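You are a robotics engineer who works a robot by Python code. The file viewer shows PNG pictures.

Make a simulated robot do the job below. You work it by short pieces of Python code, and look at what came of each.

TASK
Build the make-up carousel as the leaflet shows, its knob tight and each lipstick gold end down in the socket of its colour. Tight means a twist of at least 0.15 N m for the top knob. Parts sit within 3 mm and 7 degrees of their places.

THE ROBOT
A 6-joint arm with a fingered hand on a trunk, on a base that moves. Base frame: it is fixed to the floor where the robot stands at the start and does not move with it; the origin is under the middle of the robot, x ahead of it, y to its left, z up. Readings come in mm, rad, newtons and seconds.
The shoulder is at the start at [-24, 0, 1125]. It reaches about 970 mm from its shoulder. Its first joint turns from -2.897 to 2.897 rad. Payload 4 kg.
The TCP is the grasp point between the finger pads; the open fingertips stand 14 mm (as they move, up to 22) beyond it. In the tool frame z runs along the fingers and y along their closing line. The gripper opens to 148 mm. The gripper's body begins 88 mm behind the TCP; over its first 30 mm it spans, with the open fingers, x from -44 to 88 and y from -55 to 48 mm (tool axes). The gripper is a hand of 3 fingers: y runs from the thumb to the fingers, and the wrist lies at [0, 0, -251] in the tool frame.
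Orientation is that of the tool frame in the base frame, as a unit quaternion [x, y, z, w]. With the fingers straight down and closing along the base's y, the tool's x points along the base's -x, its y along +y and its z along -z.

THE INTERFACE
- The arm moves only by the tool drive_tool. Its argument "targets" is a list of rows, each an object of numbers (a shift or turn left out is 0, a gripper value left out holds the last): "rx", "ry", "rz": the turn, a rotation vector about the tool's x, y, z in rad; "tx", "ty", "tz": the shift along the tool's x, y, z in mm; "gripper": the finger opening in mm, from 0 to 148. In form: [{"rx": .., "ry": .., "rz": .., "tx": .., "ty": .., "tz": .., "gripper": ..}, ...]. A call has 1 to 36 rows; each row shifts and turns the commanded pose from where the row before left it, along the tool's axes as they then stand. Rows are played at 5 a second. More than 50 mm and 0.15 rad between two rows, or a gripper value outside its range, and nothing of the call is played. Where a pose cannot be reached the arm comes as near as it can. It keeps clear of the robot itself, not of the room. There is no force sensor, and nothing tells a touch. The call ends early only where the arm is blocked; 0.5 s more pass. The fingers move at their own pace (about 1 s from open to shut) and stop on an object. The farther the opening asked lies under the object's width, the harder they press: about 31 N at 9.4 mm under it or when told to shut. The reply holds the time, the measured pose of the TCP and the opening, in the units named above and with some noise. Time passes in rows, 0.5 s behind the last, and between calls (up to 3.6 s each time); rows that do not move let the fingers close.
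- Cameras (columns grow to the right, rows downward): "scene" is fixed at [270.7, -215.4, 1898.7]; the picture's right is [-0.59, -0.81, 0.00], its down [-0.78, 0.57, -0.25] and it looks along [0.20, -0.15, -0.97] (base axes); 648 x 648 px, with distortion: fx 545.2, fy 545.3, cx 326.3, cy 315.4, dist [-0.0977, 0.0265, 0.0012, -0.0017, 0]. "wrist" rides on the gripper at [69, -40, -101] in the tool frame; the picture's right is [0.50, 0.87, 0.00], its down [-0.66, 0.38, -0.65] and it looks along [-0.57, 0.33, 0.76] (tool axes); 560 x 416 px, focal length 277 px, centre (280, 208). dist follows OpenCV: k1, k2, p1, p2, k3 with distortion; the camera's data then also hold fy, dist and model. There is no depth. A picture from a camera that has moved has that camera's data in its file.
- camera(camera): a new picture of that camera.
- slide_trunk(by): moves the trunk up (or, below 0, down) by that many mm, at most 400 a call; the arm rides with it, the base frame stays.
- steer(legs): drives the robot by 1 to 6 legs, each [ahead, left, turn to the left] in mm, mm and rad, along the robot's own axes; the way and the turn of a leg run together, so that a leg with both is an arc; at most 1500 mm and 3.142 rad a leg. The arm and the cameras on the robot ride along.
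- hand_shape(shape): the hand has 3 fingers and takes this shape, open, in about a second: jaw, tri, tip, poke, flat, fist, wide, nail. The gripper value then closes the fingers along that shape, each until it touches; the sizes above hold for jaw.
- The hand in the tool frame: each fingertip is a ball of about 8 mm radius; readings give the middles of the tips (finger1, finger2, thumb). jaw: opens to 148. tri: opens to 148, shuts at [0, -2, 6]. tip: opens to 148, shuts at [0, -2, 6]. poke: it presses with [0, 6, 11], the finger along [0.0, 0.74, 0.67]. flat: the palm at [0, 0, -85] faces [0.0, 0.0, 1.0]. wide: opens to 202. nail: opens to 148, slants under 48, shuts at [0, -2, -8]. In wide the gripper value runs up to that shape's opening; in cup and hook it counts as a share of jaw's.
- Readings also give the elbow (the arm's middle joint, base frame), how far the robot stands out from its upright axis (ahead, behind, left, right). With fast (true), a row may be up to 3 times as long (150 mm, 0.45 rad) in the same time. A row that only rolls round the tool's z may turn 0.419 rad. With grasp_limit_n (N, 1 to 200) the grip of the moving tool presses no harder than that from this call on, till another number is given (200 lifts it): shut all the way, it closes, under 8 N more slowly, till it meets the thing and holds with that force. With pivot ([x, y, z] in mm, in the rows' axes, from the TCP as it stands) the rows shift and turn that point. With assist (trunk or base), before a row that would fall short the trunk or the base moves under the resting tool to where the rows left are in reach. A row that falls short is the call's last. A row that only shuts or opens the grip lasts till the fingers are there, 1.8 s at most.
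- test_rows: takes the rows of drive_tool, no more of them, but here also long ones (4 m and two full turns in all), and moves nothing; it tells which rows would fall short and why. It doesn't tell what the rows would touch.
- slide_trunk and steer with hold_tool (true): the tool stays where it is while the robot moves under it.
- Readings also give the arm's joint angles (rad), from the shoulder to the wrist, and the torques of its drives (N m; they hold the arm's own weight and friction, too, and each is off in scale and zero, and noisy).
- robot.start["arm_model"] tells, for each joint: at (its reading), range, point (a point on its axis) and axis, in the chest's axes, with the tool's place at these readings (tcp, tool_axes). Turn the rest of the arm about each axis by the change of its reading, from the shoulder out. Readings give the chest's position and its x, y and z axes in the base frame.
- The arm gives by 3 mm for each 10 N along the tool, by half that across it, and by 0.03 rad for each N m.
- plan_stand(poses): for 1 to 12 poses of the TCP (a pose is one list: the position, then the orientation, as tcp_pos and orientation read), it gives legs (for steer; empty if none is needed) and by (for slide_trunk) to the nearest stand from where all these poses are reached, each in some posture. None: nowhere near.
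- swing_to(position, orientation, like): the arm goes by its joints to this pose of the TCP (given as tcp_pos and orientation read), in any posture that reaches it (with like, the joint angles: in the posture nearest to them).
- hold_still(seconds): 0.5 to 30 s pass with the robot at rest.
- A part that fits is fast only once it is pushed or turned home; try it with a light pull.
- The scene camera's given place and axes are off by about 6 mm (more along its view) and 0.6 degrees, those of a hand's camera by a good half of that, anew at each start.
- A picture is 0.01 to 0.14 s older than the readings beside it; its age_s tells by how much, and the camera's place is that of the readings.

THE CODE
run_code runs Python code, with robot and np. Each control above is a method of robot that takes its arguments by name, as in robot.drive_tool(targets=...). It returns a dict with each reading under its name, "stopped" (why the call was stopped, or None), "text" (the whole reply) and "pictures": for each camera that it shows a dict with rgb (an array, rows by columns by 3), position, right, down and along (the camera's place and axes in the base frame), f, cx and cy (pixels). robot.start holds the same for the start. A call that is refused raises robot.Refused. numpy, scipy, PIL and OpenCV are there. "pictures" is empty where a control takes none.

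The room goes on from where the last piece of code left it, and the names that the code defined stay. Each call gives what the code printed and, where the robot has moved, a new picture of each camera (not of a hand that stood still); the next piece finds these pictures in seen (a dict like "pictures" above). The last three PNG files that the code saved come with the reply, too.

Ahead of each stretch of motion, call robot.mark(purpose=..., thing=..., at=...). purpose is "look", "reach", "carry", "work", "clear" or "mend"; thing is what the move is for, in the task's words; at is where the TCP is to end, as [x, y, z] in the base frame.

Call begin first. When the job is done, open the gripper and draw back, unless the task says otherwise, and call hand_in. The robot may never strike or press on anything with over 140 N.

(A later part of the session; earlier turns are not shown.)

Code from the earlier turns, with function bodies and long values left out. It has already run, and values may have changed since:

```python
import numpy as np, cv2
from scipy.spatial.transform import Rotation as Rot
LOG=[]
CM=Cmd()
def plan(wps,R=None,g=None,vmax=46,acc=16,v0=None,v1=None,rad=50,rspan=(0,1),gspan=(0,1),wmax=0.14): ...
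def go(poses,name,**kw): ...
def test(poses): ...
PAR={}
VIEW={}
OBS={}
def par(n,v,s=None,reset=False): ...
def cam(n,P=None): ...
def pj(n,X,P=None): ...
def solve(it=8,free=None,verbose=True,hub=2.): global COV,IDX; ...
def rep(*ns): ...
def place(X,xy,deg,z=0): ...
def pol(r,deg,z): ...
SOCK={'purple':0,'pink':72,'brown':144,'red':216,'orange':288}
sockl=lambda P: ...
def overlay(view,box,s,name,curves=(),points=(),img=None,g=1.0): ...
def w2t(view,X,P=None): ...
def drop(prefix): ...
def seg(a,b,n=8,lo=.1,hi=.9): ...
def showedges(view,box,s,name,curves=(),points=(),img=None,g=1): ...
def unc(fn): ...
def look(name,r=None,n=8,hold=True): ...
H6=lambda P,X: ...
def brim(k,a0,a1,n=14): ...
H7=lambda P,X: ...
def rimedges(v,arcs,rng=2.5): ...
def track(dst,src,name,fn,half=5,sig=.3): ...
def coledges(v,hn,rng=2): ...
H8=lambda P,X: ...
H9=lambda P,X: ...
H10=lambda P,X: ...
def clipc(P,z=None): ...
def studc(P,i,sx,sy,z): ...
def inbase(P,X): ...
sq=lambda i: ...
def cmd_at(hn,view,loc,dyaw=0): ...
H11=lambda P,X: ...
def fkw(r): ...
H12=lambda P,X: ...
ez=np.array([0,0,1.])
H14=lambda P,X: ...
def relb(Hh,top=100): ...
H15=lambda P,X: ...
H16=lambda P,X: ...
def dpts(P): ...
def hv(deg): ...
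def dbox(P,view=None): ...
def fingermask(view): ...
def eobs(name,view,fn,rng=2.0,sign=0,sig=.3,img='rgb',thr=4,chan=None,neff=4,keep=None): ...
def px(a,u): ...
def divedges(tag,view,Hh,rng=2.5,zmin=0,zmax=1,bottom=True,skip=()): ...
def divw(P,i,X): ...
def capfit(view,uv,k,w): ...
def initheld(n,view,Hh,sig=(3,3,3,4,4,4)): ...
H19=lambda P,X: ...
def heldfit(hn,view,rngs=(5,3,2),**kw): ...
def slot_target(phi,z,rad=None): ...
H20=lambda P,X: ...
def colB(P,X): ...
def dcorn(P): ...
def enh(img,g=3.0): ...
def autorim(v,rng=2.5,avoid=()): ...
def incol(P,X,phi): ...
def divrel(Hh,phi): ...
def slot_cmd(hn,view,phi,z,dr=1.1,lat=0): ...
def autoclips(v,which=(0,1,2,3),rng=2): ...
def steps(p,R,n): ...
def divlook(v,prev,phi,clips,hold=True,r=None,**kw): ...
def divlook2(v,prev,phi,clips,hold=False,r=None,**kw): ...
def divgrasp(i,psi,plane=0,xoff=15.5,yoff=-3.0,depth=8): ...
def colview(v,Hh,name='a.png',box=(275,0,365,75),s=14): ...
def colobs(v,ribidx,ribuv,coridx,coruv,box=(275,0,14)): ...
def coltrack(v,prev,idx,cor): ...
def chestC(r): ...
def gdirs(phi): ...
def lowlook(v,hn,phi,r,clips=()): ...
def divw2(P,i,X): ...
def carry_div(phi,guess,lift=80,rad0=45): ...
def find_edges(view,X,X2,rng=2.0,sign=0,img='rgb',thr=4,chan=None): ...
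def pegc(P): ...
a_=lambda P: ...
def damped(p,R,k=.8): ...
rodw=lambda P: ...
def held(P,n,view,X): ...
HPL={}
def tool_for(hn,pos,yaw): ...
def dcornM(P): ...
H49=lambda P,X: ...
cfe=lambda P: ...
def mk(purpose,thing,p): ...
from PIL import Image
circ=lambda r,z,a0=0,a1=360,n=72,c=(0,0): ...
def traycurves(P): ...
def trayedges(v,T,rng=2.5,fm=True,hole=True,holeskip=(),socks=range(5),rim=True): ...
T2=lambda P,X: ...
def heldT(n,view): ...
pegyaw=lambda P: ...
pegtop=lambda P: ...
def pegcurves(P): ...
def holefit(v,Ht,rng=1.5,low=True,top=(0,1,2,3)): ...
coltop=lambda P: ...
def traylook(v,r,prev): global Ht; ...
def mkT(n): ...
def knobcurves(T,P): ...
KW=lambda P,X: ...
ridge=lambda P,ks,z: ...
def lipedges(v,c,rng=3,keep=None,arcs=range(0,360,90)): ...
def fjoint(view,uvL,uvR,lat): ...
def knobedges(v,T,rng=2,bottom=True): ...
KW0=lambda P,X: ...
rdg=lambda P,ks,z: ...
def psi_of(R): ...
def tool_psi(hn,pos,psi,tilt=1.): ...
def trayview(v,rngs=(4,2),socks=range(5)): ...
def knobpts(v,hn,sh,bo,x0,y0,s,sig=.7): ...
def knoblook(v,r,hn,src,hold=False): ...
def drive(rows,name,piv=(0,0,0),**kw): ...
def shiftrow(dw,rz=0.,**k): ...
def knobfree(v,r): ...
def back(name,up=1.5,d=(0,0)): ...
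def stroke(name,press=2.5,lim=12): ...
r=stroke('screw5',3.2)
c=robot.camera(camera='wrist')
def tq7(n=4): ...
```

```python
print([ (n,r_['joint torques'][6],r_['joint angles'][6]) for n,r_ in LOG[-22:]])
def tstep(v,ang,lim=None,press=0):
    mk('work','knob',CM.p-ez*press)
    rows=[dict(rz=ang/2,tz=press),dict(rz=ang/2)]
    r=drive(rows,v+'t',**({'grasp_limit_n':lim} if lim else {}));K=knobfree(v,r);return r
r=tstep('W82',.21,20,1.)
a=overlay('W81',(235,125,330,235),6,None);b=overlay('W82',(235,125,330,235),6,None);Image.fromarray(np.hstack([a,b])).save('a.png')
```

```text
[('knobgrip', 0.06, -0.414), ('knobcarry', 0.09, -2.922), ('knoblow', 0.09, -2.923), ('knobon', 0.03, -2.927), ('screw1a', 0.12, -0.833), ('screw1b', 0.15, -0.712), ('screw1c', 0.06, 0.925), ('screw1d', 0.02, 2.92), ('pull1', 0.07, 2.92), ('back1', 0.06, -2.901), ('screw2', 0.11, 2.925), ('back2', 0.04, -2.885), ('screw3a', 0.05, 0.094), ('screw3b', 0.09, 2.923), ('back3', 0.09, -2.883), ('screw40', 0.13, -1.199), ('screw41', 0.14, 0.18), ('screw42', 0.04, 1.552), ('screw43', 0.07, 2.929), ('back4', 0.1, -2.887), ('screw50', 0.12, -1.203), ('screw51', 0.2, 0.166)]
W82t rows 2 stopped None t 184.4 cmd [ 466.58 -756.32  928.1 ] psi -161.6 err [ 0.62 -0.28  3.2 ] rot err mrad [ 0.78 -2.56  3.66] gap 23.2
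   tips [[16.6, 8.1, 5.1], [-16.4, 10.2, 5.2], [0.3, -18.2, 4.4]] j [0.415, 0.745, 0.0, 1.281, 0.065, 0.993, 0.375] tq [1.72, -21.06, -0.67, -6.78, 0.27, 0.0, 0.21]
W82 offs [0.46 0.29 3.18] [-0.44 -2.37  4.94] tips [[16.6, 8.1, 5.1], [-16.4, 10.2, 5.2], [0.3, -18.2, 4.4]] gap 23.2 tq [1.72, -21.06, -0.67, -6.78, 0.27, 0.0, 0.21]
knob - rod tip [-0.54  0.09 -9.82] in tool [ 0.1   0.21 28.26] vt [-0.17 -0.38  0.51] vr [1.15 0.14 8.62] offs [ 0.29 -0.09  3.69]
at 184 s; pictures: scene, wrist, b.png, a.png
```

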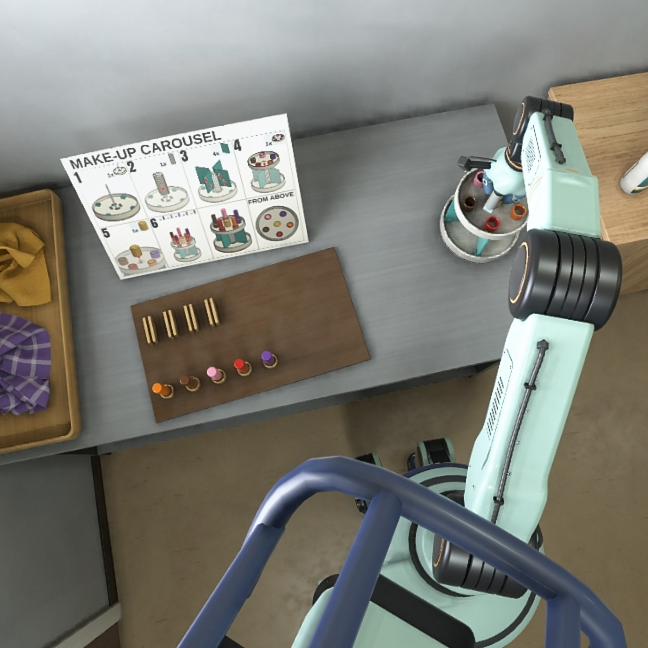

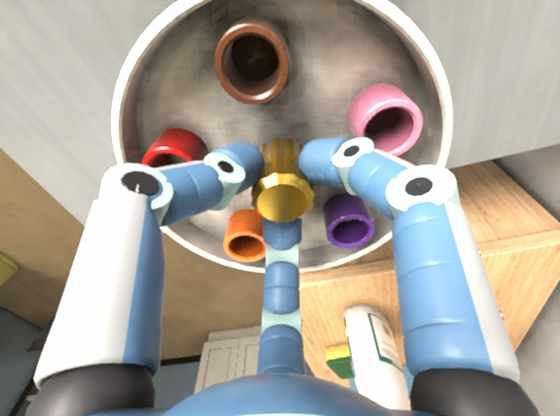

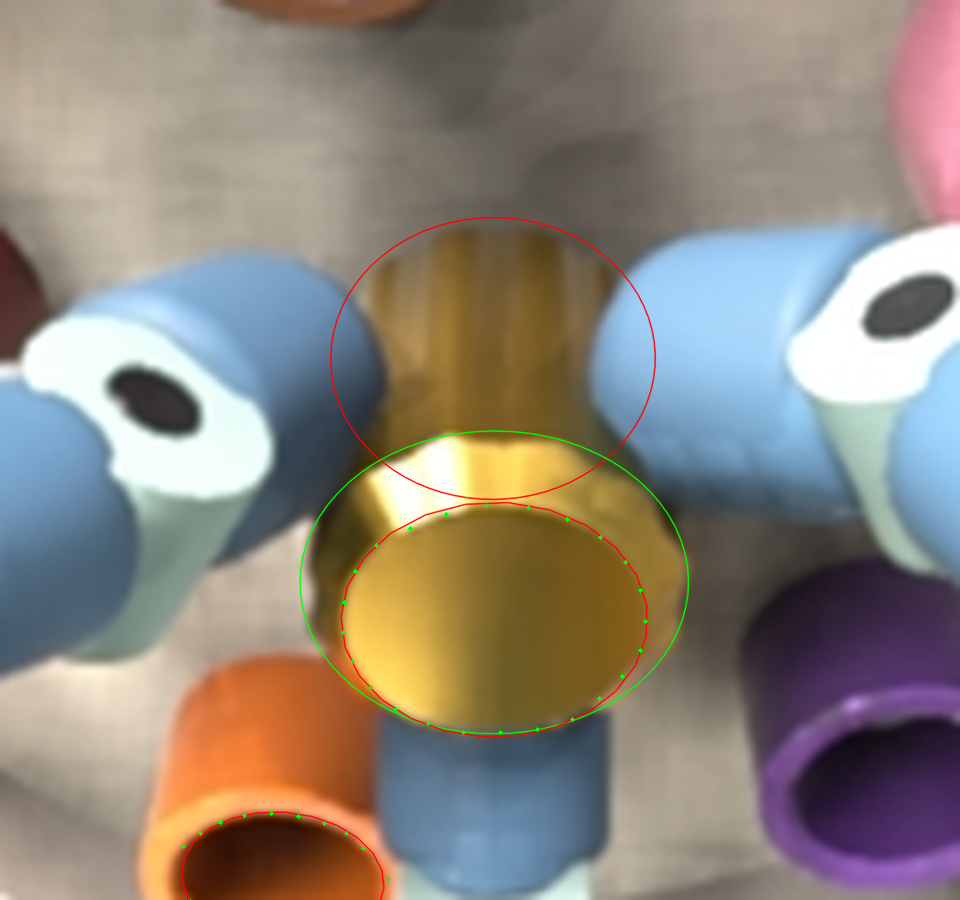

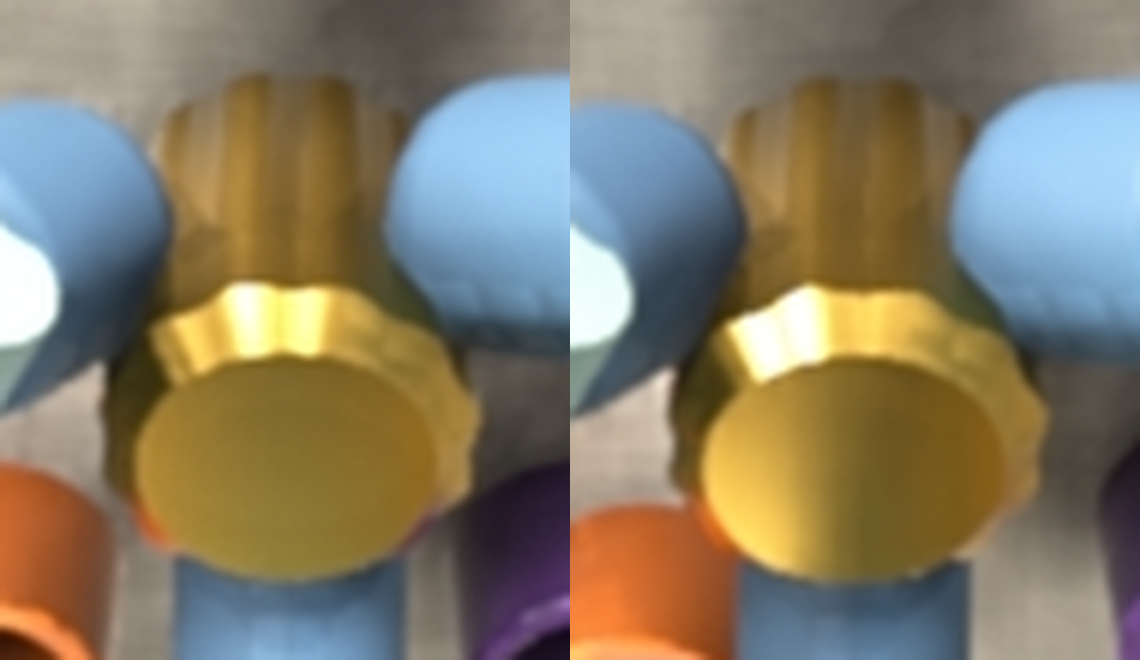

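```python
def trayown(v,init=None,mask_knob=True,extra=None,rngs=(5,3,2)):
    """the tray's own pose in this view"""
    n='T'+v[1:];par(n,PAR[init or 'trayC'],(2,2,10,1,.3,.3),True);T=mkT(n)
    PAR['vt_'+v][:]=0;PAR['vr_'+v][:]=0
    M=fingermask(v)
    if mask_knob: M[135:230,245:318]=True
    if extra is not None: M|=extra
    for g in rngs:
        trayedges(v,T,g,fm=True,hole=False,rim=False)
        for a0 in range(0,360,45):
            eobs(f'{v} tro{a0}',v,lambda P,a0=a0:T(P,circ(P['tRo'][0],P['tzr'][0],a0,a0+45,8)),g,-1,.3,neff=2,keep=lambda e,n_:~px(M,e)&((e[:,1]<150)|(e[:,1]>235)),thr=8,img='dark')
        solve(free=[n],verbose=False)
    drop(v+' kt');print(v,'tray',PAR[n]);return T
for v in ('W77','W79','W80','W81','W82'): trayown(v)
def tstep(v,ang,lim=None,press=0,prev=None):
    mk('work','knob',CM.p-ez*press)
    rows=[dict(rz=min(.14,ang/2),tz=press),dict(rz=ang-min(.14,ang/2))] if press else [dict(rz=ang/2),dict(rz=ang/2)]
    r=drive(rows,v+'t',**({'grasp_limit_n':lim} if lim else {}));look(v,r,hold=False);trayown(v,'T'+prev[1:])
    a=overlay(prev,(235,125,330,235),6,None);b=overlay(v,(235,125,330,235),6,None);Image.fromarray(np.hstack([a,b])).save('a.png');return r
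r=tstep('W83',.35,prev='W82')
```

```text
W77 tray [ 467.46 -755.96  -46.38  898.99    0.38   -0.31]
W79 tray [ 467.47 -755.39  -46.28  897.35    0.41   -0.21]
W80 tray [ 467.95 -756.72  -45.53  898.35    0.43   -0.51]
W81 tray [ 467.48 -756.39  -46.65  898.36   -0.12   -0.04]
W82 tray [ 467.18 -755.87  -46.84  897.99   -0.11    0.04]
W83t rows 2 stopped None t 185.1 cmd [ 466.58 -756.32  928.1 ] psi 178.4 err [ 0.72 -0.48  3.  ] rot err mrad [-1.6  -4.56 10.29] gap 23.4
   tips [[16.9, 7.7, 5.1], [-14.8, 9.9, 5.6], [0.3, -18.2, 4.4]] j [0.415, 0.747, 0.0, 1.278, 0.066, 0.995, 0.719] tq [1.45, -21.11, -0.94, -7.96, 0.46, -0.53, 0.27]
W83 offs [ 0.75 -0.86  3.11] [-0.59 -3.86  8.85] tips [[16.9, 7.7, 5.1], [-14.8, 9.9, 5.6], [0.3, -18.2, 4.4]] gap 23.4 tq [1.45, -21.11, -0.94, -7.96, 0.46, -0.53, 0.27]
W83 tray [ 467.5  -756.98  -47.16  898.03   -0.15    0.19]
at 185 s; pictures: scene, wrist, a.png
```

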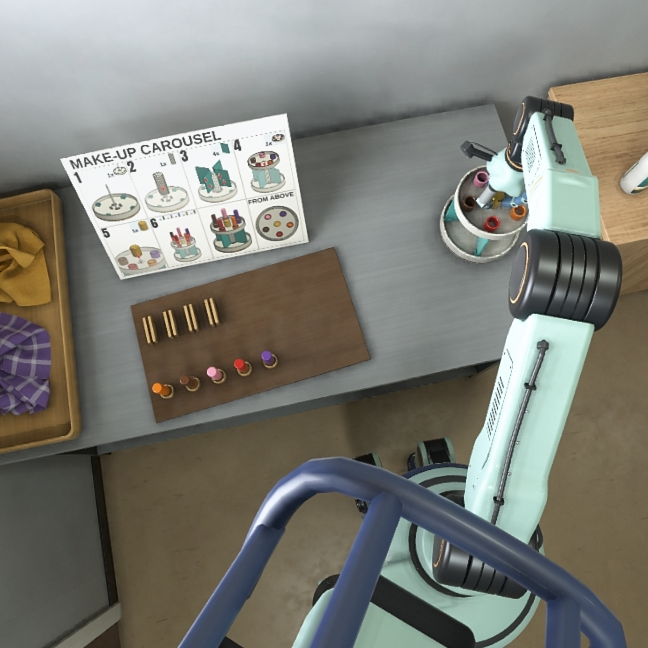

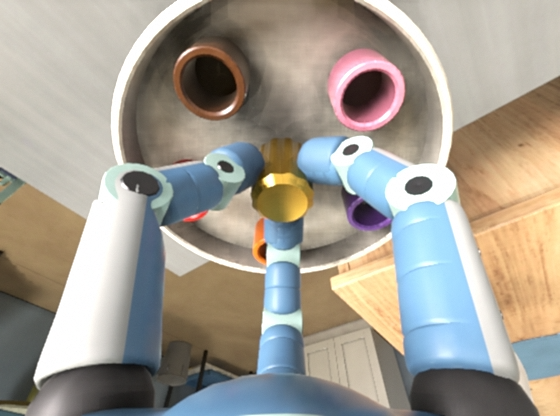

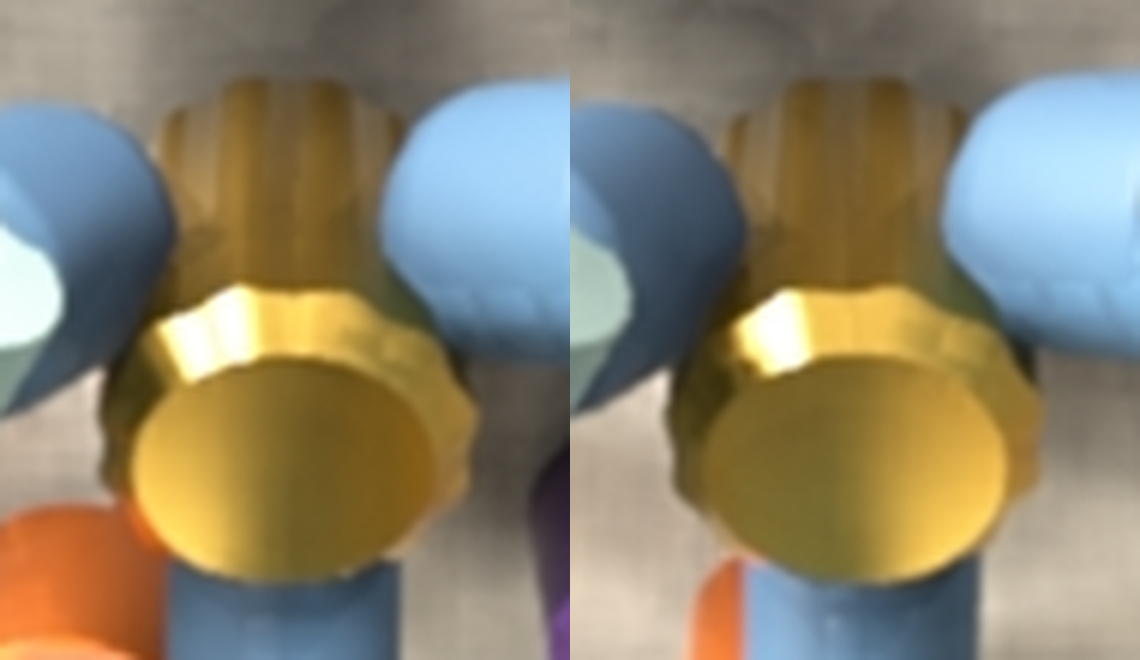

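```python
r=tstep('W84',.44,prev='W83');r=tq7(2)
```

```text
W84t rows 2 stopped None t 185.9 cmd [ 466.58 -756.32  928.1 ] psi 153.2 err [ 0.32 -0.48  4.  ] rot err mrad [-0.47 -4.48 14.24] gap 23.0
   tips [[18.2, 5.6, 6.0], [-14.5, 11.7, 5.2], [0.3, -18.2, 4.4]] j [0.415, 0.747, 0.0, 1.279, 0.068, 0.993, 1.152] tq [1.82, -21.45, -0.59, -7.41, 0.35, -0.6, 0.36]
W84 offs [ 0.76 -0.5   3.57] [ 0.98 -3.7  14.84] tips [[18.2, 5.6, 6.0], [-14.5, 11.7, 5.2], [0.3, -18.2, 4.4]] gap 23.0 tq [1.82, -21.45, -0.59, -7.41, 0.35, -0.6, 0.36]
W84 tray [ 467.26 -757.01  -47.45  898.71   -0.04    0.18]
t7 [0.45 0.41] 0.43 q7 [1.157, 1.157] gap 23.7
at 187 s; pictures: scene, wrist, a.png
```

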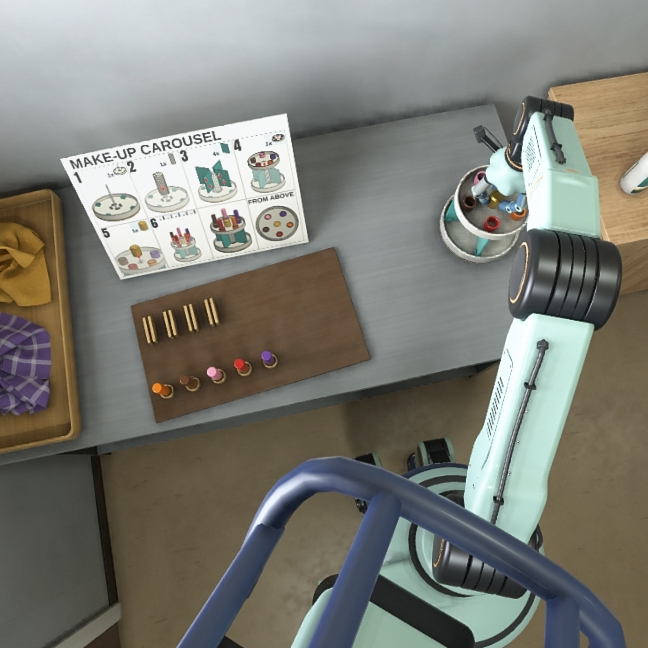

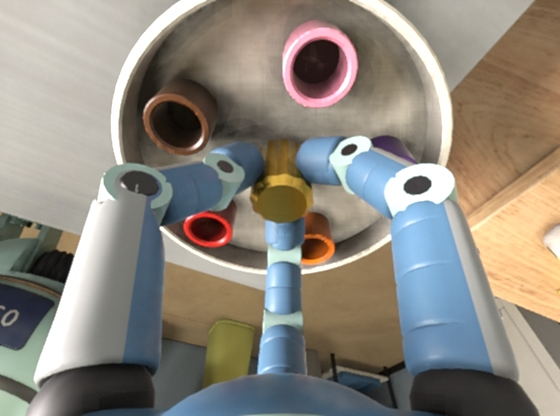

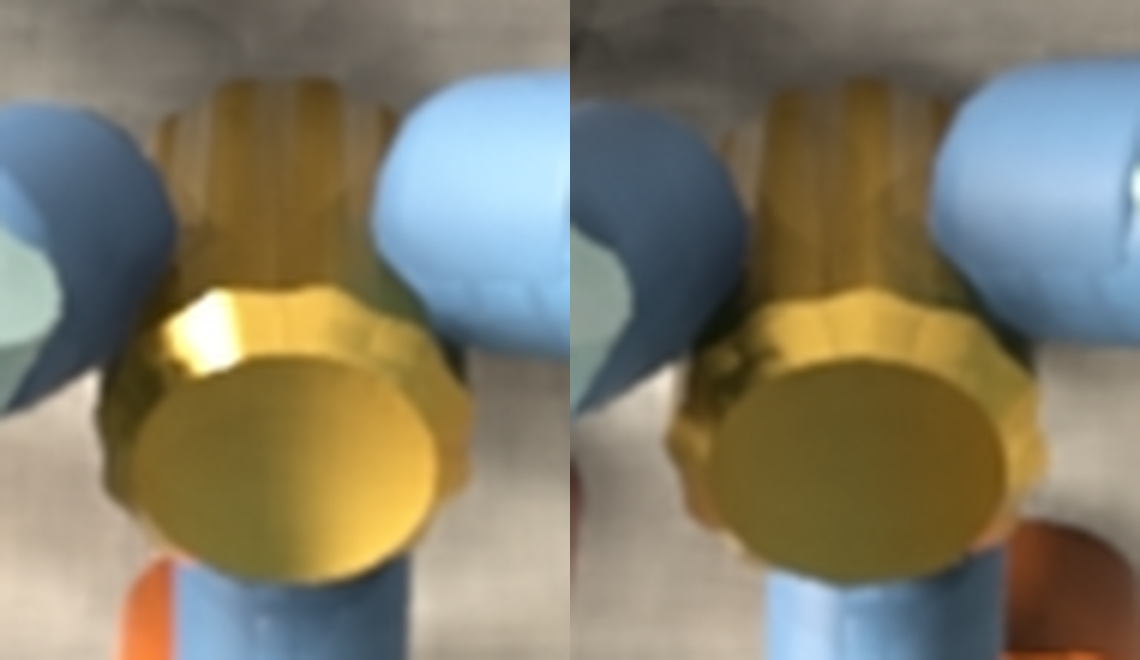

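```python
PSI=-140
p0=CM.p+ez*2.5
up=CM.p+ez*42
rel=[(p0,CM.R,None),(p0,CM.R,42)]
c0=CM.p.copy();CM.p=p0.copy();CM.g=42;ps=plan([up],v1=15,acc=10);CM.p=c0
mk('clear','knob',up)
r=go(rel+ps,'knobrel')
w=look('W85',r,hold=False);T85=trayown('W85','T84',mask_knob=False)
showedges('W85',(100,0,460,260),3,'a.png',img=VIEW['W85']['p']['dark'])
OFFP=np.array([1.8,-.9,1.0])
def grasp_pose(c): return np.array([*PAR['l_'+c],PAR['zl'][0]-6])
g=grasp_pose('purple')-OFFP
ps=plan([CM.p+[5,110,4],g+[-2,-50,60],g+ez*42,g],R=PSI,rspan=(0,.8),rad=25,acc=8)
for q in ps: print(q[0],round(psi_of(q[1])))
test(ps)
```

```text
knobrel rows 5 stopped None t 189.1 cmd [ 466.58 -756.32  970.1 ] err [ 0.72 -0.78  0.4 ] rot err mrad [-0.47 -4.48  0.16] gap 41.7
   tips [[25.6, 14.0, 5.4], [-26.4, 13.4, 5.8], [0.0, -28.9, 5.7]] j [0.421, 0.7, 0.0, 1.248, 0.065, 1.07, 1.169] tq [1.68, -22.49, -0.85, -8.72, 0.13, 0.11, 0.11]
W85 offs [ 0.69 -1.2  -0.38] [ 0.22 -5.01 -0.03] tips [[25.6, 14.0, 5.4], [-26.4, 13.4, 5.8], [0.0, -28.9, 5.7]] gap 41.7 tq [1.68, -22.49, -0.85, -8.72, 0.13, 0.11, 0.11]
W85 tray [ 466.92 -755.94  -47.12  898.5    -0.28    0.31]
[ 466.93 -748.53  970.38] 154
[ 467.64 -733.03  970.95] 155
[ 468.69 -709.8   971.79] 158
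[ 470.1  -678.86  972.92] 162
[ 471.84 -640.2   972.43] 167
[ 473.78 -595.94  966.05] 174
[ 475.73 -551.32  958.92] -178
[ 477.69 -506.71  951.79] -171
[ 479.64 -462.09  944.66] -163
[ 481.59 -417.48  937.53] -156
[ 483.54 -372.86  930.4 ] -149
[ 485.49 -328.25  923.27] -144
[ 487.41 -284.47  916.26] -140
[ 488.95 -247.86  907.32] -140
[ 490.02 -221.29  894.15] -140
[ 490.36 -212.65  874.11] -140
[ 490.37 -212.44  859.57] -140
[ 490.37 -212.44  852.76] -140
18 every row is in reach
fingertips at the last pose, as now bent (base frame): [[519.0, -207.0, 848.0], [480.0, -240.0, 848.0], [473.0, -190.0, 848.0]]
at 189 s; pictures: scene, wrist, a.png
```

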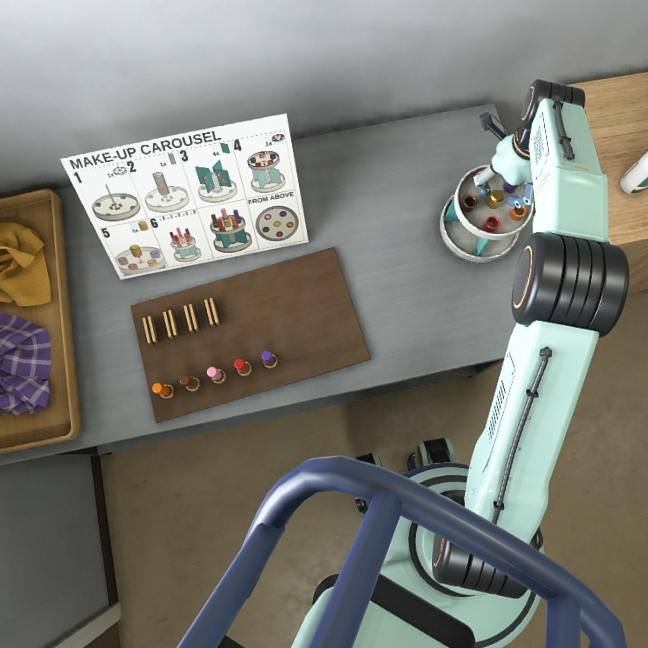

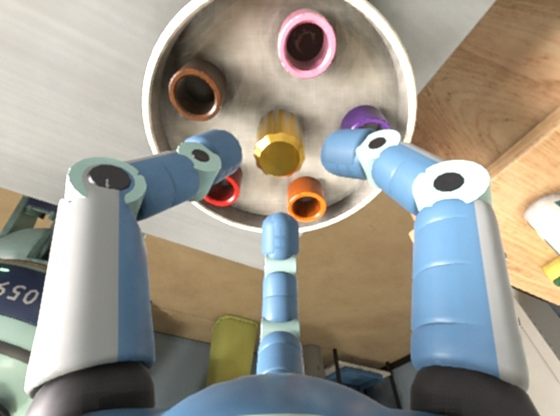

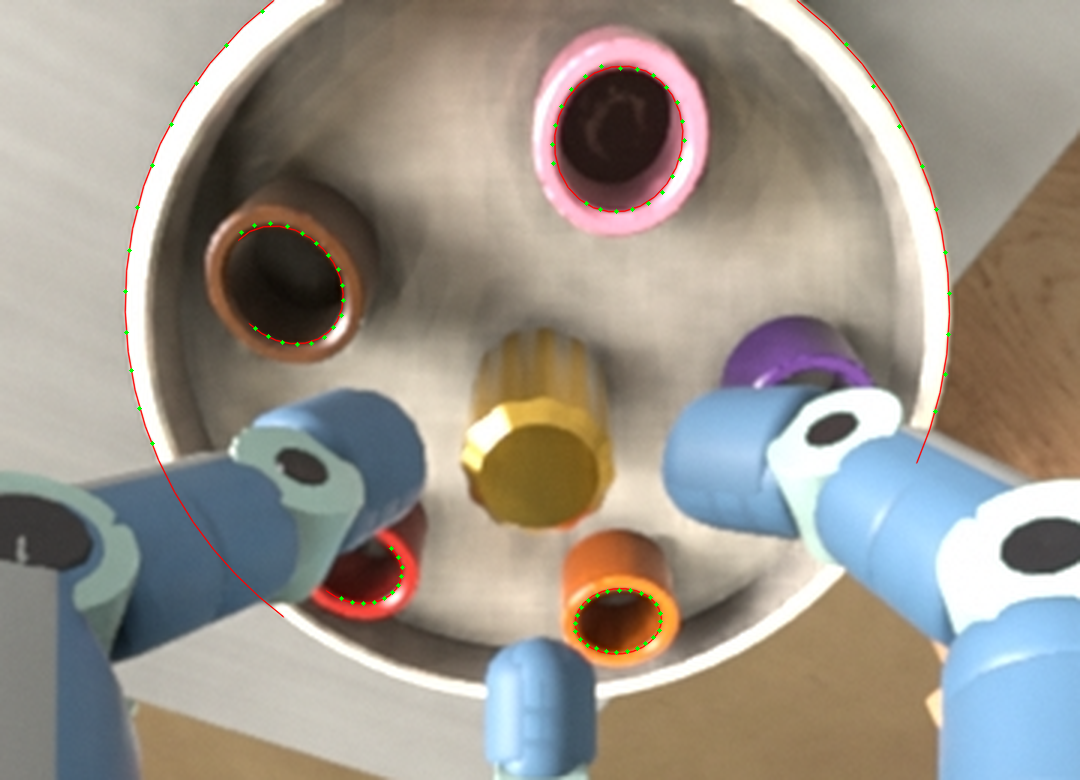

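```python
ps=plan([CM.p+[5,110,4],g+[-2,-50,62],g+ez*48,g],R=PSI,rspan=(0,.8),rad=22,acc=7)
mk('reach','purple lipstick',g)
r=go(ps,'topurple')
w=look('W86',r,hold=False)
LL=lambda P:P['zl'][0]-P['zm'][0]
def LW(c): return lambda P,X:place(X,P['l_'+c],0,P['zm'][0])
def lipcurves(T,P): return [T(P,circ(P['lr'][0],z,n=36)) for z in (0,20,LL(P))]
print(w2t('W86',LW('purple')(PAR,[[0,0,0],[0,0,LL(PAR)]])))
a=overlay('W86',(225,85,335,245),5.5,None,lipcurves(LW('purple'),PAR));b=overlay('W86',(225,85,335,245),5.5,None,g=.7)
Image.fromarray(np.hstack([a,b])).save('b.png')
```

```text
topurple rows 19 stopped None t 193.1 cmd [ 490.37 -212.44  852.76] err [ 1.63 -0.06  1.94] rot err mrad [ 2.56 -1.2  -2.13] gap 41.7
   tips [[25.6, 14.0, 5.4], [-26.4, 13.4, 5.8], [0.0, -28.9, 5.7]] j [-0.613, 0.56, 0.0, 2.005, -0.164, 0.473, 1.208] tq [-0.56, -18.14, -0.81, -5.6, 0.06, 0.02, 0.11]
W86 offs [ 1.59 -0.48  1.77] [ 1.67 -0.93 -2.07] tips [[25.6, 14.0, 5.4], [-26.4, 13.4, 5.8], [0.0, -28.9, 5.7]] gap 41.7 tq [-0.56, -18.14, -0.81, -5.6, 0.06, 0.02, 0.11]
[[-0.23  0.51 67.8 ]
 [-0.1   0.46 -5.23]]
at 193 s; pictures: scene, wrist, b.png
```

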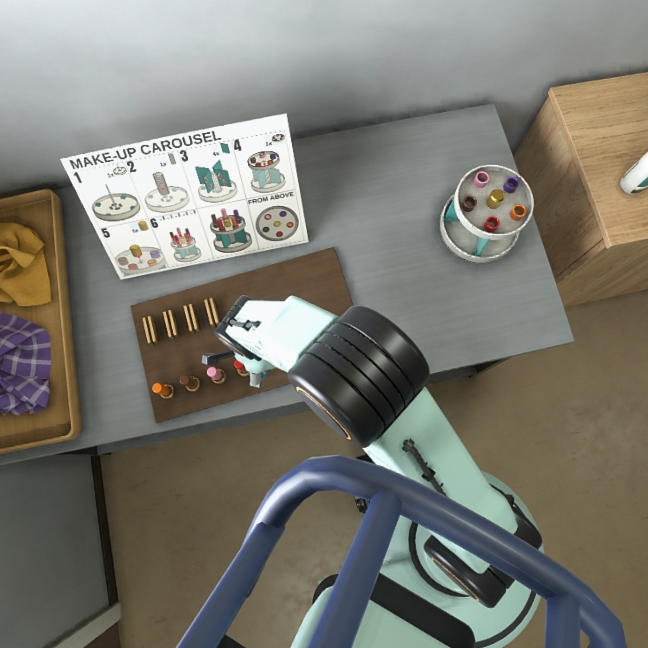

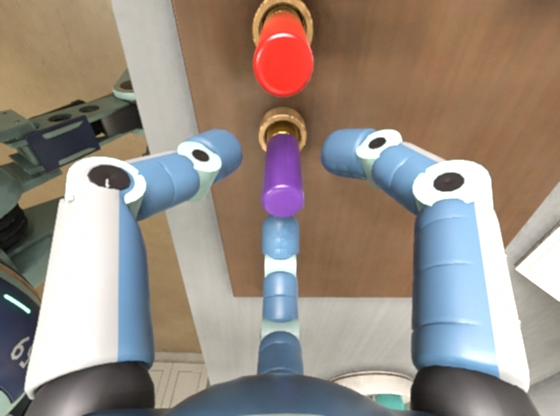

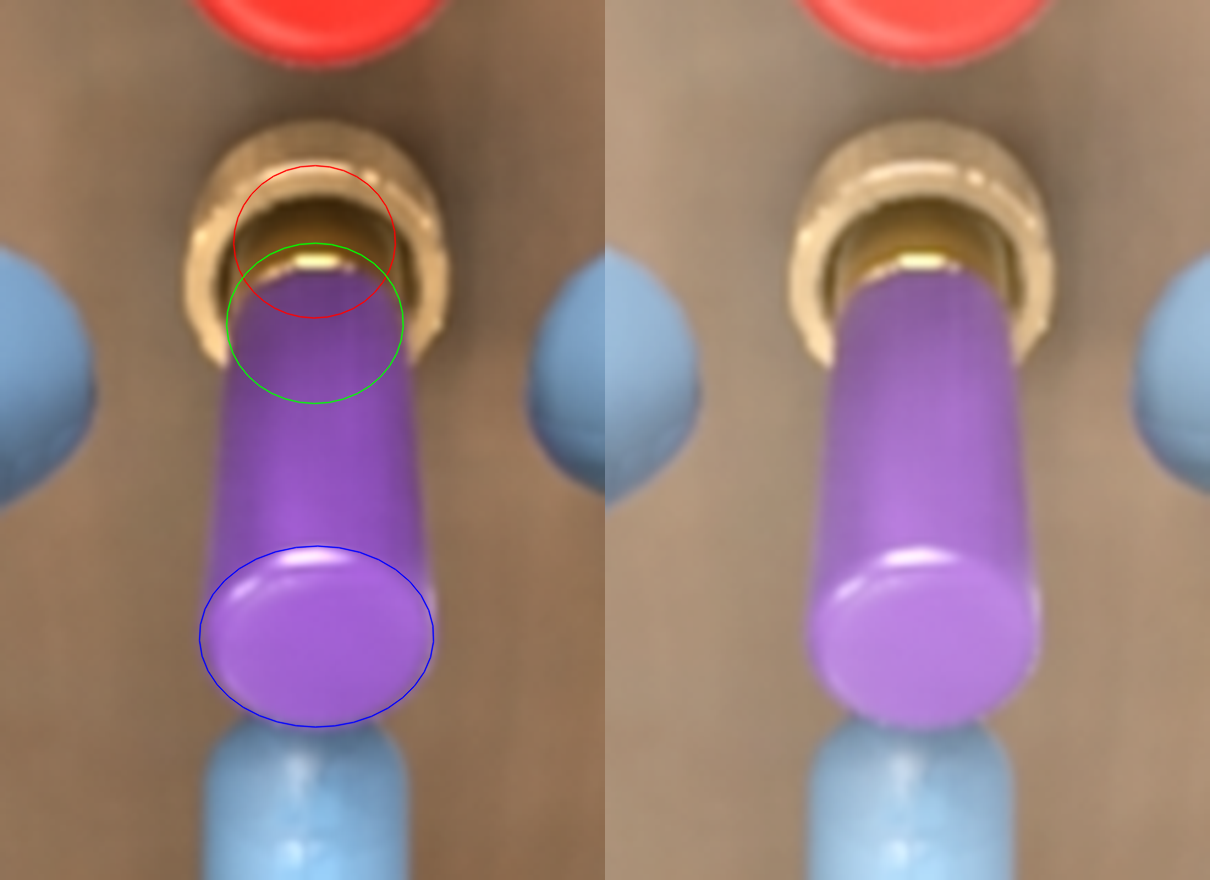

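```python
par('lzg',[25],3);par('lrc',[9.5],.5);par('lrg',[9.5],.5);par('lL',[73],1.0)
OBS['lL']=lambda P:np.array([(P['zl'][0]-P['zm'][0]-P['lL'][0])/.5])
def camloc(v,T):
    O=T(PAR,np.r_[[[0,0,0]],np.eye(3)]);return (O[1:]-O[0])@(cam(v)[0]-O[0])
def lipfit_edges(v,T,rng=2,zs=((27,45),(45,70)),gold=(),bottom=False,mask=None,band=True):
    drop(v+' ls');c=camloc(v,T);az=np.degrees(np.arctan2(c[1],c[0]));da=np.degrees(np.arccos(9.5/np.hypot(*c[:2])))
    keep=None if mask is None else (lambda e,n:~px(mask,e))
    for s in (-1,1):
        for z0,z1 in zs:
            eobs(f'{v} ls{s}_{z0}',v,lambda P,s=s,z0=z0,z1=z1:T(P,seg(pol(P['lrc'][0],az+s*da,z0)[0],pol(P['lrc'][0],az+s*da,z1)[0],6,0,1)),rng,0,.3,neff=2,thr=4,keep=keep)
        for z0,z1 in gold:
            eobs(f'{v} lsg{s}_{z0}',v,lambda P,s=s,z0=z0,z1=z1:T(P,seg(pol(P['lrg'][0],az+s*da,z0)[0],pol(P['lrg'][0],az+s*da,z1)[0],6,0,1)),rng,0,.3,neff=2,thr=4,keep=keep)
    for a0 in (90,150,210):
        eobs(f'{v} lst{a0}',v,lambda P,a0=a0:T(P,circ(P['lr'][0],P['lL'][0],az+a0,az+a0+60,6)),rng,0,.3,neff=1.5,thr=4)
    if band:
      for a0 in (-60,0):
        eobs(f'{v} lsb{a0}',v,lambda P,a0=a0:T(P,circ(P['lrc'][0],P['lzg'][0],az+a0,az+a0+60,6)),rng,0,.5,neff=1.5,thr=4)
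    if bottom:
      for a0 in (-70,0):
        eobs(f'{v} lsz{a0}',v,lambda P,a0=a0:T(P,circ(P['lrg'][0],P['lzb'][0],az+a0,az+a0+70,6)),rng,0,.3,neff=2,thr=4)
par('lzb',[0.3],.5)
for g_ in (2,1.5): lipfit_edges('W86',LW('purple'),g_);lipedges('W86','red',2,arcs=(180,270));solve(verbose=False)
rep('lzg','lrc','lr','lL','zl','l_purple','l_red','vt_W86')
showedges('W86',(225,60,335,245),5.5,'a.png')
mk('reach','purple lipstick',CM.p)
r=go([(CM.p,CM.R,0),(CM.p,CM.R,None),(CM.p,CM.R,None)],'lgrip',grasp_limit_n=15)
w=look('W87',r,hold=False)
Image.fromarray(np.hstack([overlay('W87',(225,85,335,245),5.5,None,lipcurves(LW('purple'),PAR)),overlay('W87',(225,85,335,245),5.5,None,g=.7)])).save('b.png')
```

```text
lzg [23.1] +- [0.63]
lrc [9.43] +- [0.06]
lr [9.46] +- [0.06]
lL [73.17] +- [0.36]
zl [859.74] +- [0.32]
l_purple [ 492.33 -213.39] +- [0.19 0.2 ]
l_red [ 510.73 -161.55] +- [0.19 0.18]
vt_W86 [-0.03  0.09 -0.03] +- [0.21 0.23 0.34]
lgrip rows 3 stopped None t 195.1 cmd [ 490.37 -212.44  852.76] err [ 1.53 -0.06  2.24] rot err mrad [ 0.68 -1.88 -2.13] gap 15.6
   tips [[14.6, 7.2, 4.7], [-10.1, 6.7, 4.8], [0.0, -14.3, 4.5]] j [-0.613, 0.56, 0.0, 2.005, -0.164, 0.471, 1.208] tq [-0.53, -18.55, -0.74, -5.77, 0.14, 0.06, 0.04]
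W87 offs [ 1.48 -0.62  2.14] [ 0.82 -1.76 -2.05] tips [[14.6, 7.2, 4.7], [-10.1, 6.7, 4.8], [0.0, -14.3, 4.5]] gap 15.6 tq [-0.53, -18.55, -0.74, -5.77, 0.14, 0.06, 0.04]
at 195 s; pictures: scene, wrist, a.png, b.png
```

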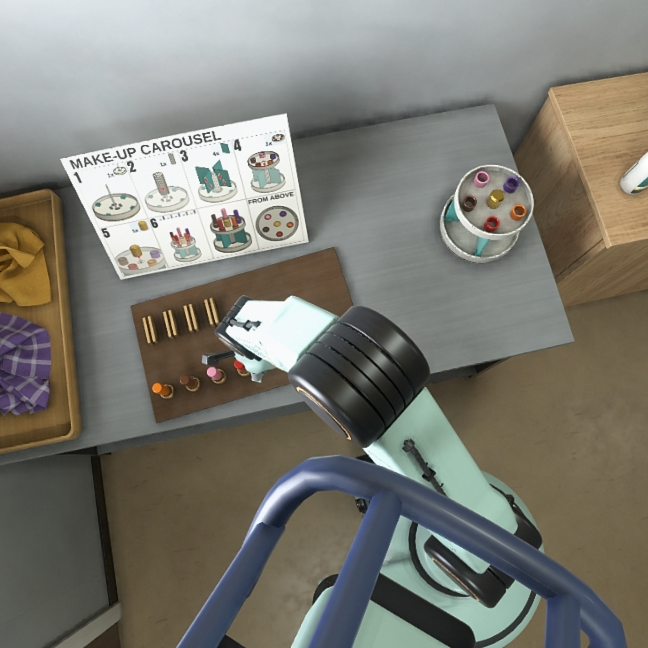

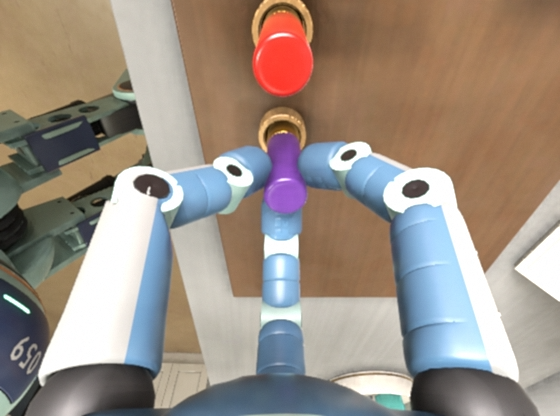

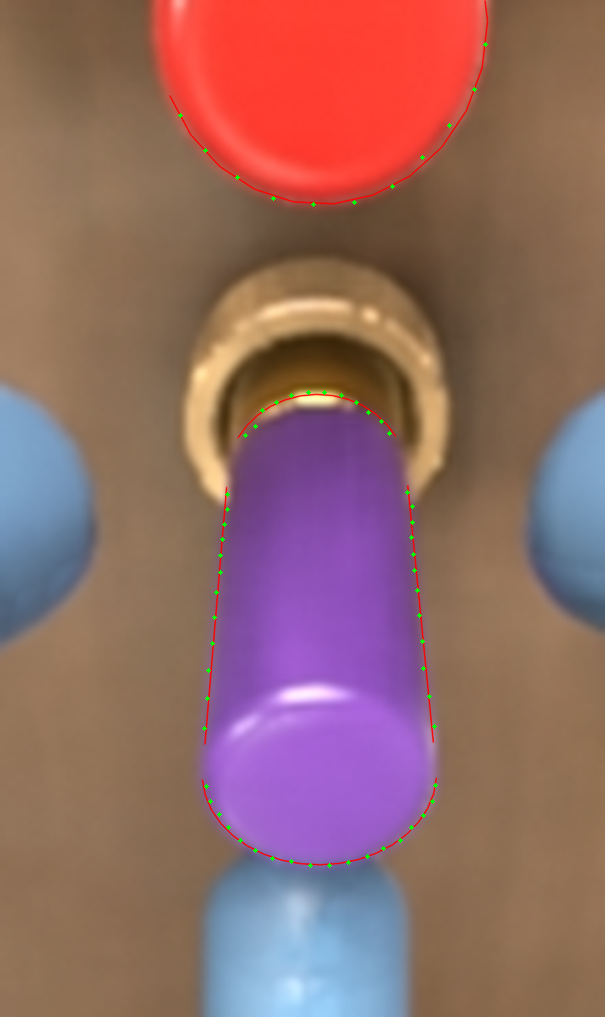

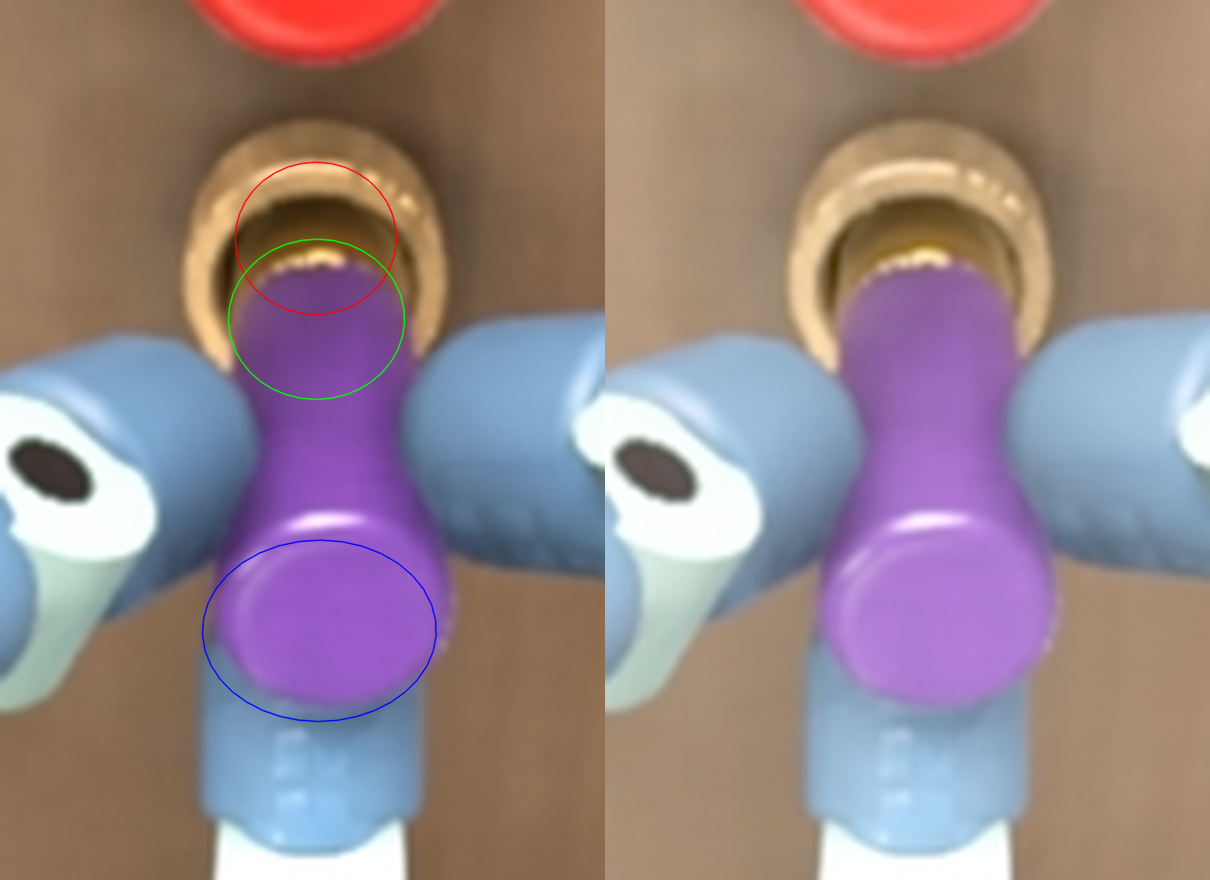

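```python
def lipinit(hn,v,c):
    b=w2t(v,LW(c)(PAR,[[0,0,0]]))[0];par(hn,[*b,0,0,0],(1.5,1.5,.3,4,4,.01),True);HPL[hn]=0;return heldT(hn,v)
def lipfit(v,hn,rngs=(6,4,2.5,1.5),**kw):
    H=heldT(hn,v)
    for g_ in rngs:
        lipfit_edges(v,H,g_,**kw);solve(free=[hn],verbose=False)
    print(hn,PAR[hn],'top in tool',w2t(v,H(PAR,[[0,0,PAR['lL'][0]]]))[0]);return H
lipinit('p87','W87','purple');H=lipfit('W87','p87',zs=((25,33),(66,72)))
showedges('W87',(225,85,335,245),6,'a.png')
# tray as it now stands
par('trayD',np.mean([PAR[n] for n in ('T83','T84','T85')],0),(1,1,1,1,.2,.2),True);TD=mkT('trayD')
def trayobs(v,T,extra=None,rngs=(4,2),free=None,socks=range(5)):
    M=fingermask(v)
    if extra is not None: M|=extra
    for g_ in rngs:
        drop(v+' tr');keep=lambda e,n_:~px(M,e)
        for a0 in range(0,360,45):
            eobs(f'{v} tro{a0}',v,lambda P,a0=a0:T(P,circ(P['tRo'][0],P['tzr'][0],a0,a0+45,8)),g_,-1,.3,neff=2,keep=keep,thr=8,img='dark')
        for i in socks:
            for a0 in range(0,360,90):
                eobs(f'{v} trs{i}_{a0}',v,lambda P,a0=a0,i=i:T(P,circ(P['tsi'][0],P['tzs'][0],a0,a0+90,6,sockl(P)[i])),g_*.7,1,.3,neff=1.5,keep=keep,thr=5)
        solve(free=free or ['vt_'+v,'vr_'+v],verbose=False)
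M0=np.zeros((416,560),bool);M0[150:240,60:185]=True;M0[150:240,375:490]=True
for v in ('W84','W85'): trayobs(v,TD,M0,(2.5,2))
solve(verbose=False);rep('trayD','tRs','tzs','tsi','tsa')
sockw=lambda P,c:TD(P,sockl(P)[list(SOCK).index(c)])[0]
for c in SOCK: print(c,sockw(PAR,c))
OFFC=np.array([1.1,-.6,1.2]);DRC=Rot.from_rotvec([0,.001,0])
def carry_plan(hn,c,psi,high=False,hz=5):
    p,R=tool_psi(hn,sockw(PAR,c)+ez*hz,psi);p=p-OFFC;R=DRC.inv()*R
    u=(CM.p-p)*[1,1,0];u/=np.linalg.norm(u)
    top=70 if high else 34
    wps=[CM.p+ez*55,CM.p+ez*105-u*120,p+u*(150 if high else 110)+ez*top,p+ez*top,p]
    return p,R,plan(wps,R=R,rspan=(.12,.8),rad=26,acc=8)
p,R,ps=carry_plan('p87','purple',PSI)
for q in ps: print(q[0],round(psi_of(q[1])))
test(ps)
```

```text
p87 [-1.13  1.17 68.74 -0.15 -2.83 -0.  ] top in tool [ 2.49  0.98 -4.34]
trayD [ 467.12 -756.47  -47.22  898.71   -0.24    0.17] +- [0.29 0.28 0.19 0.34 0.08 0.08]
tRs [51.91] +- [0.08]
tzs [23.97] +- [0.31]
tsi [10.09] +- [0.02]
tsa [-35.93] +- [0.18]
purple [ 473.39 -807.91  922.87]
pink [ 518.12 -766.4   922.57]
brown [ 492.48 -711.03  922.42]
red [ 431.89 -718.31  922.62]
orange [ 420.09 -778.18  922.9 ]
[ 490.37 -212.44  860.65] -140
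[ 490.37 -212.44  876.4 ] -140
[ 490.25 -216.07  899.48] -140
[ 489.44 -239.6   919.08] -140
[ 488.19 -275.87  934.2 ] -140
[ 486.76 -317.68  951.41] -140
[ 485.25 -361.56  963.46] -140
[ 483.71 -406.27  972.19] -140
[ 482.18 -450.99  980.92] -140
[ 480.64 -495.7   989.65] -140
[ 479.11 -540.42  998.38] -140
[ 477.57 -585.13 1007.11] -140
[ 476.04 -629.85 1015.84] -140
[ 474.5  -674.57 1024.56] -140
[ 472.97 -719.13 1029.11] -140
[ 471.65 -757.44 1029.16] -140
[ 470.61 -787.87 1028.75] -140
[ 470.   -805.56 1016.5 ] -140
[ 469.92 -807.97 1002.06] -140
[ 469.92 -807.97  995.16] -140
20 every row is in reach
fingertips at the last pose, as now bent (base frame): [[488.0, -805.0, 992.0], [468.0, -819.0, 991.0], [463.0, -797.0, 992.0]]
at 195 s; pictures: scene, wrist, a.png
```

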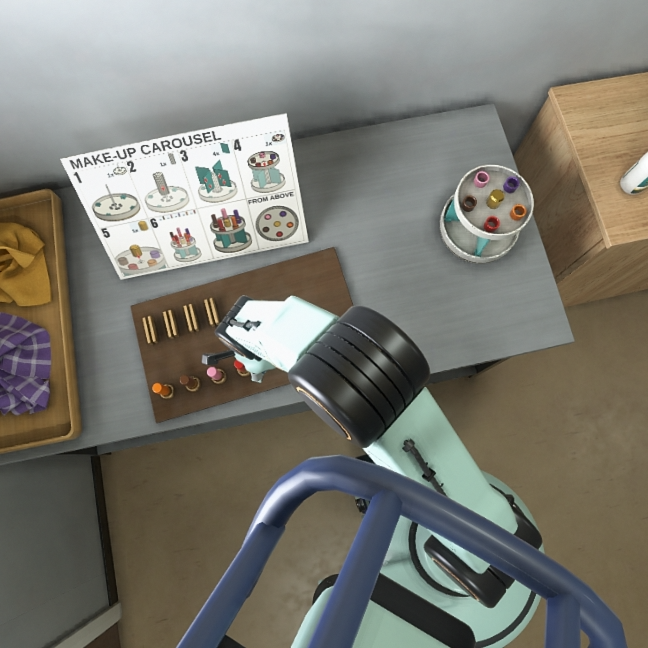

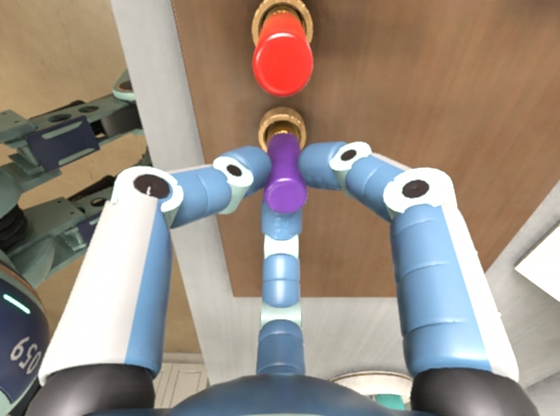

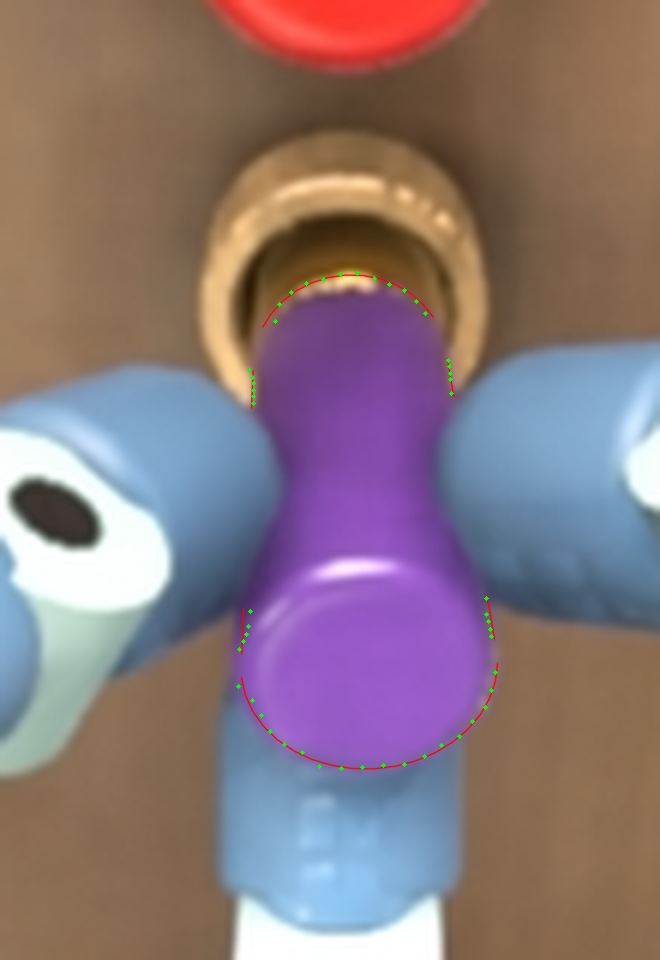

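```python
mk('carry','purple lipstick',p)
r=go(ps,'purplecarry')
def socklook(v,r,c,prev,fit=True):
    w=look(v,r,hold=False);hn='p'+v[1:];par(hn,PAR[prev],(2,2,.3,3,3,.01),True);HPL[hn]=0
    M=M0.copy();H=heldT(hn,v)
    Ml=np.zeros((416,560),np.uint8);cv2.fillConvexPoly(Ml,cv2.convexHull(pj(v,H(PAR,np.r_[circ(11.5,-1),circ(11.5,75)])).astype(np.int32)),1)
    for o in placed:
        b=sockw(PAR,o);cv2.fillConvexPoly(Ml,cv2.convexHull(pj(v,np.r_[circ(12,0),circ(12,55)]+b).astype(np.int32)),1)
    cv2.fillConvexPoly(Ml,cv2.convexHull(pj(v,TD(PAR,np.r_[circ(16,4),circ(16,41)])).astype(np.int32)),1)
    trayobs(v,TD,M|(Ml>0))
    if fit: lipfit(v,hn,rngs=(4,2.5,1.5),zs=((24,30),),gold=((6,20),),bottom=True)
    sockrep(v,hn,c);return H
def sockrep(v,hn,c):
    H=heldT(hn,v);s=sockw(PAR,c)
    print('bottom - socket',H(PAR,[[0,0,0]])[0]-s,'axis',(H(PAR,[[0,0,100]])-H(PAR,[[0,0,0]]))[0],'vt',PAR['vt_'+v],'vr',PAR['vr_'+v])
    showedges(v,(235,85,330,225),6.5,'a.png',[circ(PAR['tsi'][0],0)+s]);a=np.array(Image.open('a.png'))
    Image.fromarray(np.hstack([a,overlay(v,(235,85,330,225),6.5,None,g=.75)])).save('a.png')
placed=[]
H=socklook('W88',r,'purple','p87')
```

```text
purplecarry rows 20 stopped None t 199.6 cmd [ 469.92 -807.97  995.16] err [ 1.78 -0.73  1.84] rot err mrad [2.05 2.52 0.5 ] gap 15.2
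   tips [[14.6, 7.2, 4.7], [-10.1, 6.7, 4.8], [0.0, -14.3, 4.5]] j [0.487, 0.817, 0.0, 0.949, 0.11, 1.265, -0.068] tq [2.01, -25.33, -0.49, -8.79, 0.14, 0.04, 0.08]
W88 offs [ 1.49 -0.61  1.86] [1.25 3.74 1.99] tips [[14.6, 7.2, 4.7], [-10.1, 6.7, 4.8], [0.0, -14.3, 4.5]] gap 15.2 tq [2.01, -25.33, -0.49, -8.79, 0.14, 0.04, 0.08]
p88 [ 0.18  1.53 68.41 -0.6  -2.03  0.  ] top in tool [ 2.76  0.77 -4.49]
bottom - socket [ 0.74 -0.63  5.9 ] axis [-1.18  0.18 99.99] vt [-0.6  -0.88  0.09] vr [-1.43 -0.06 -2.05]
at 200 s; pictures: scene, wrist, a.png
```

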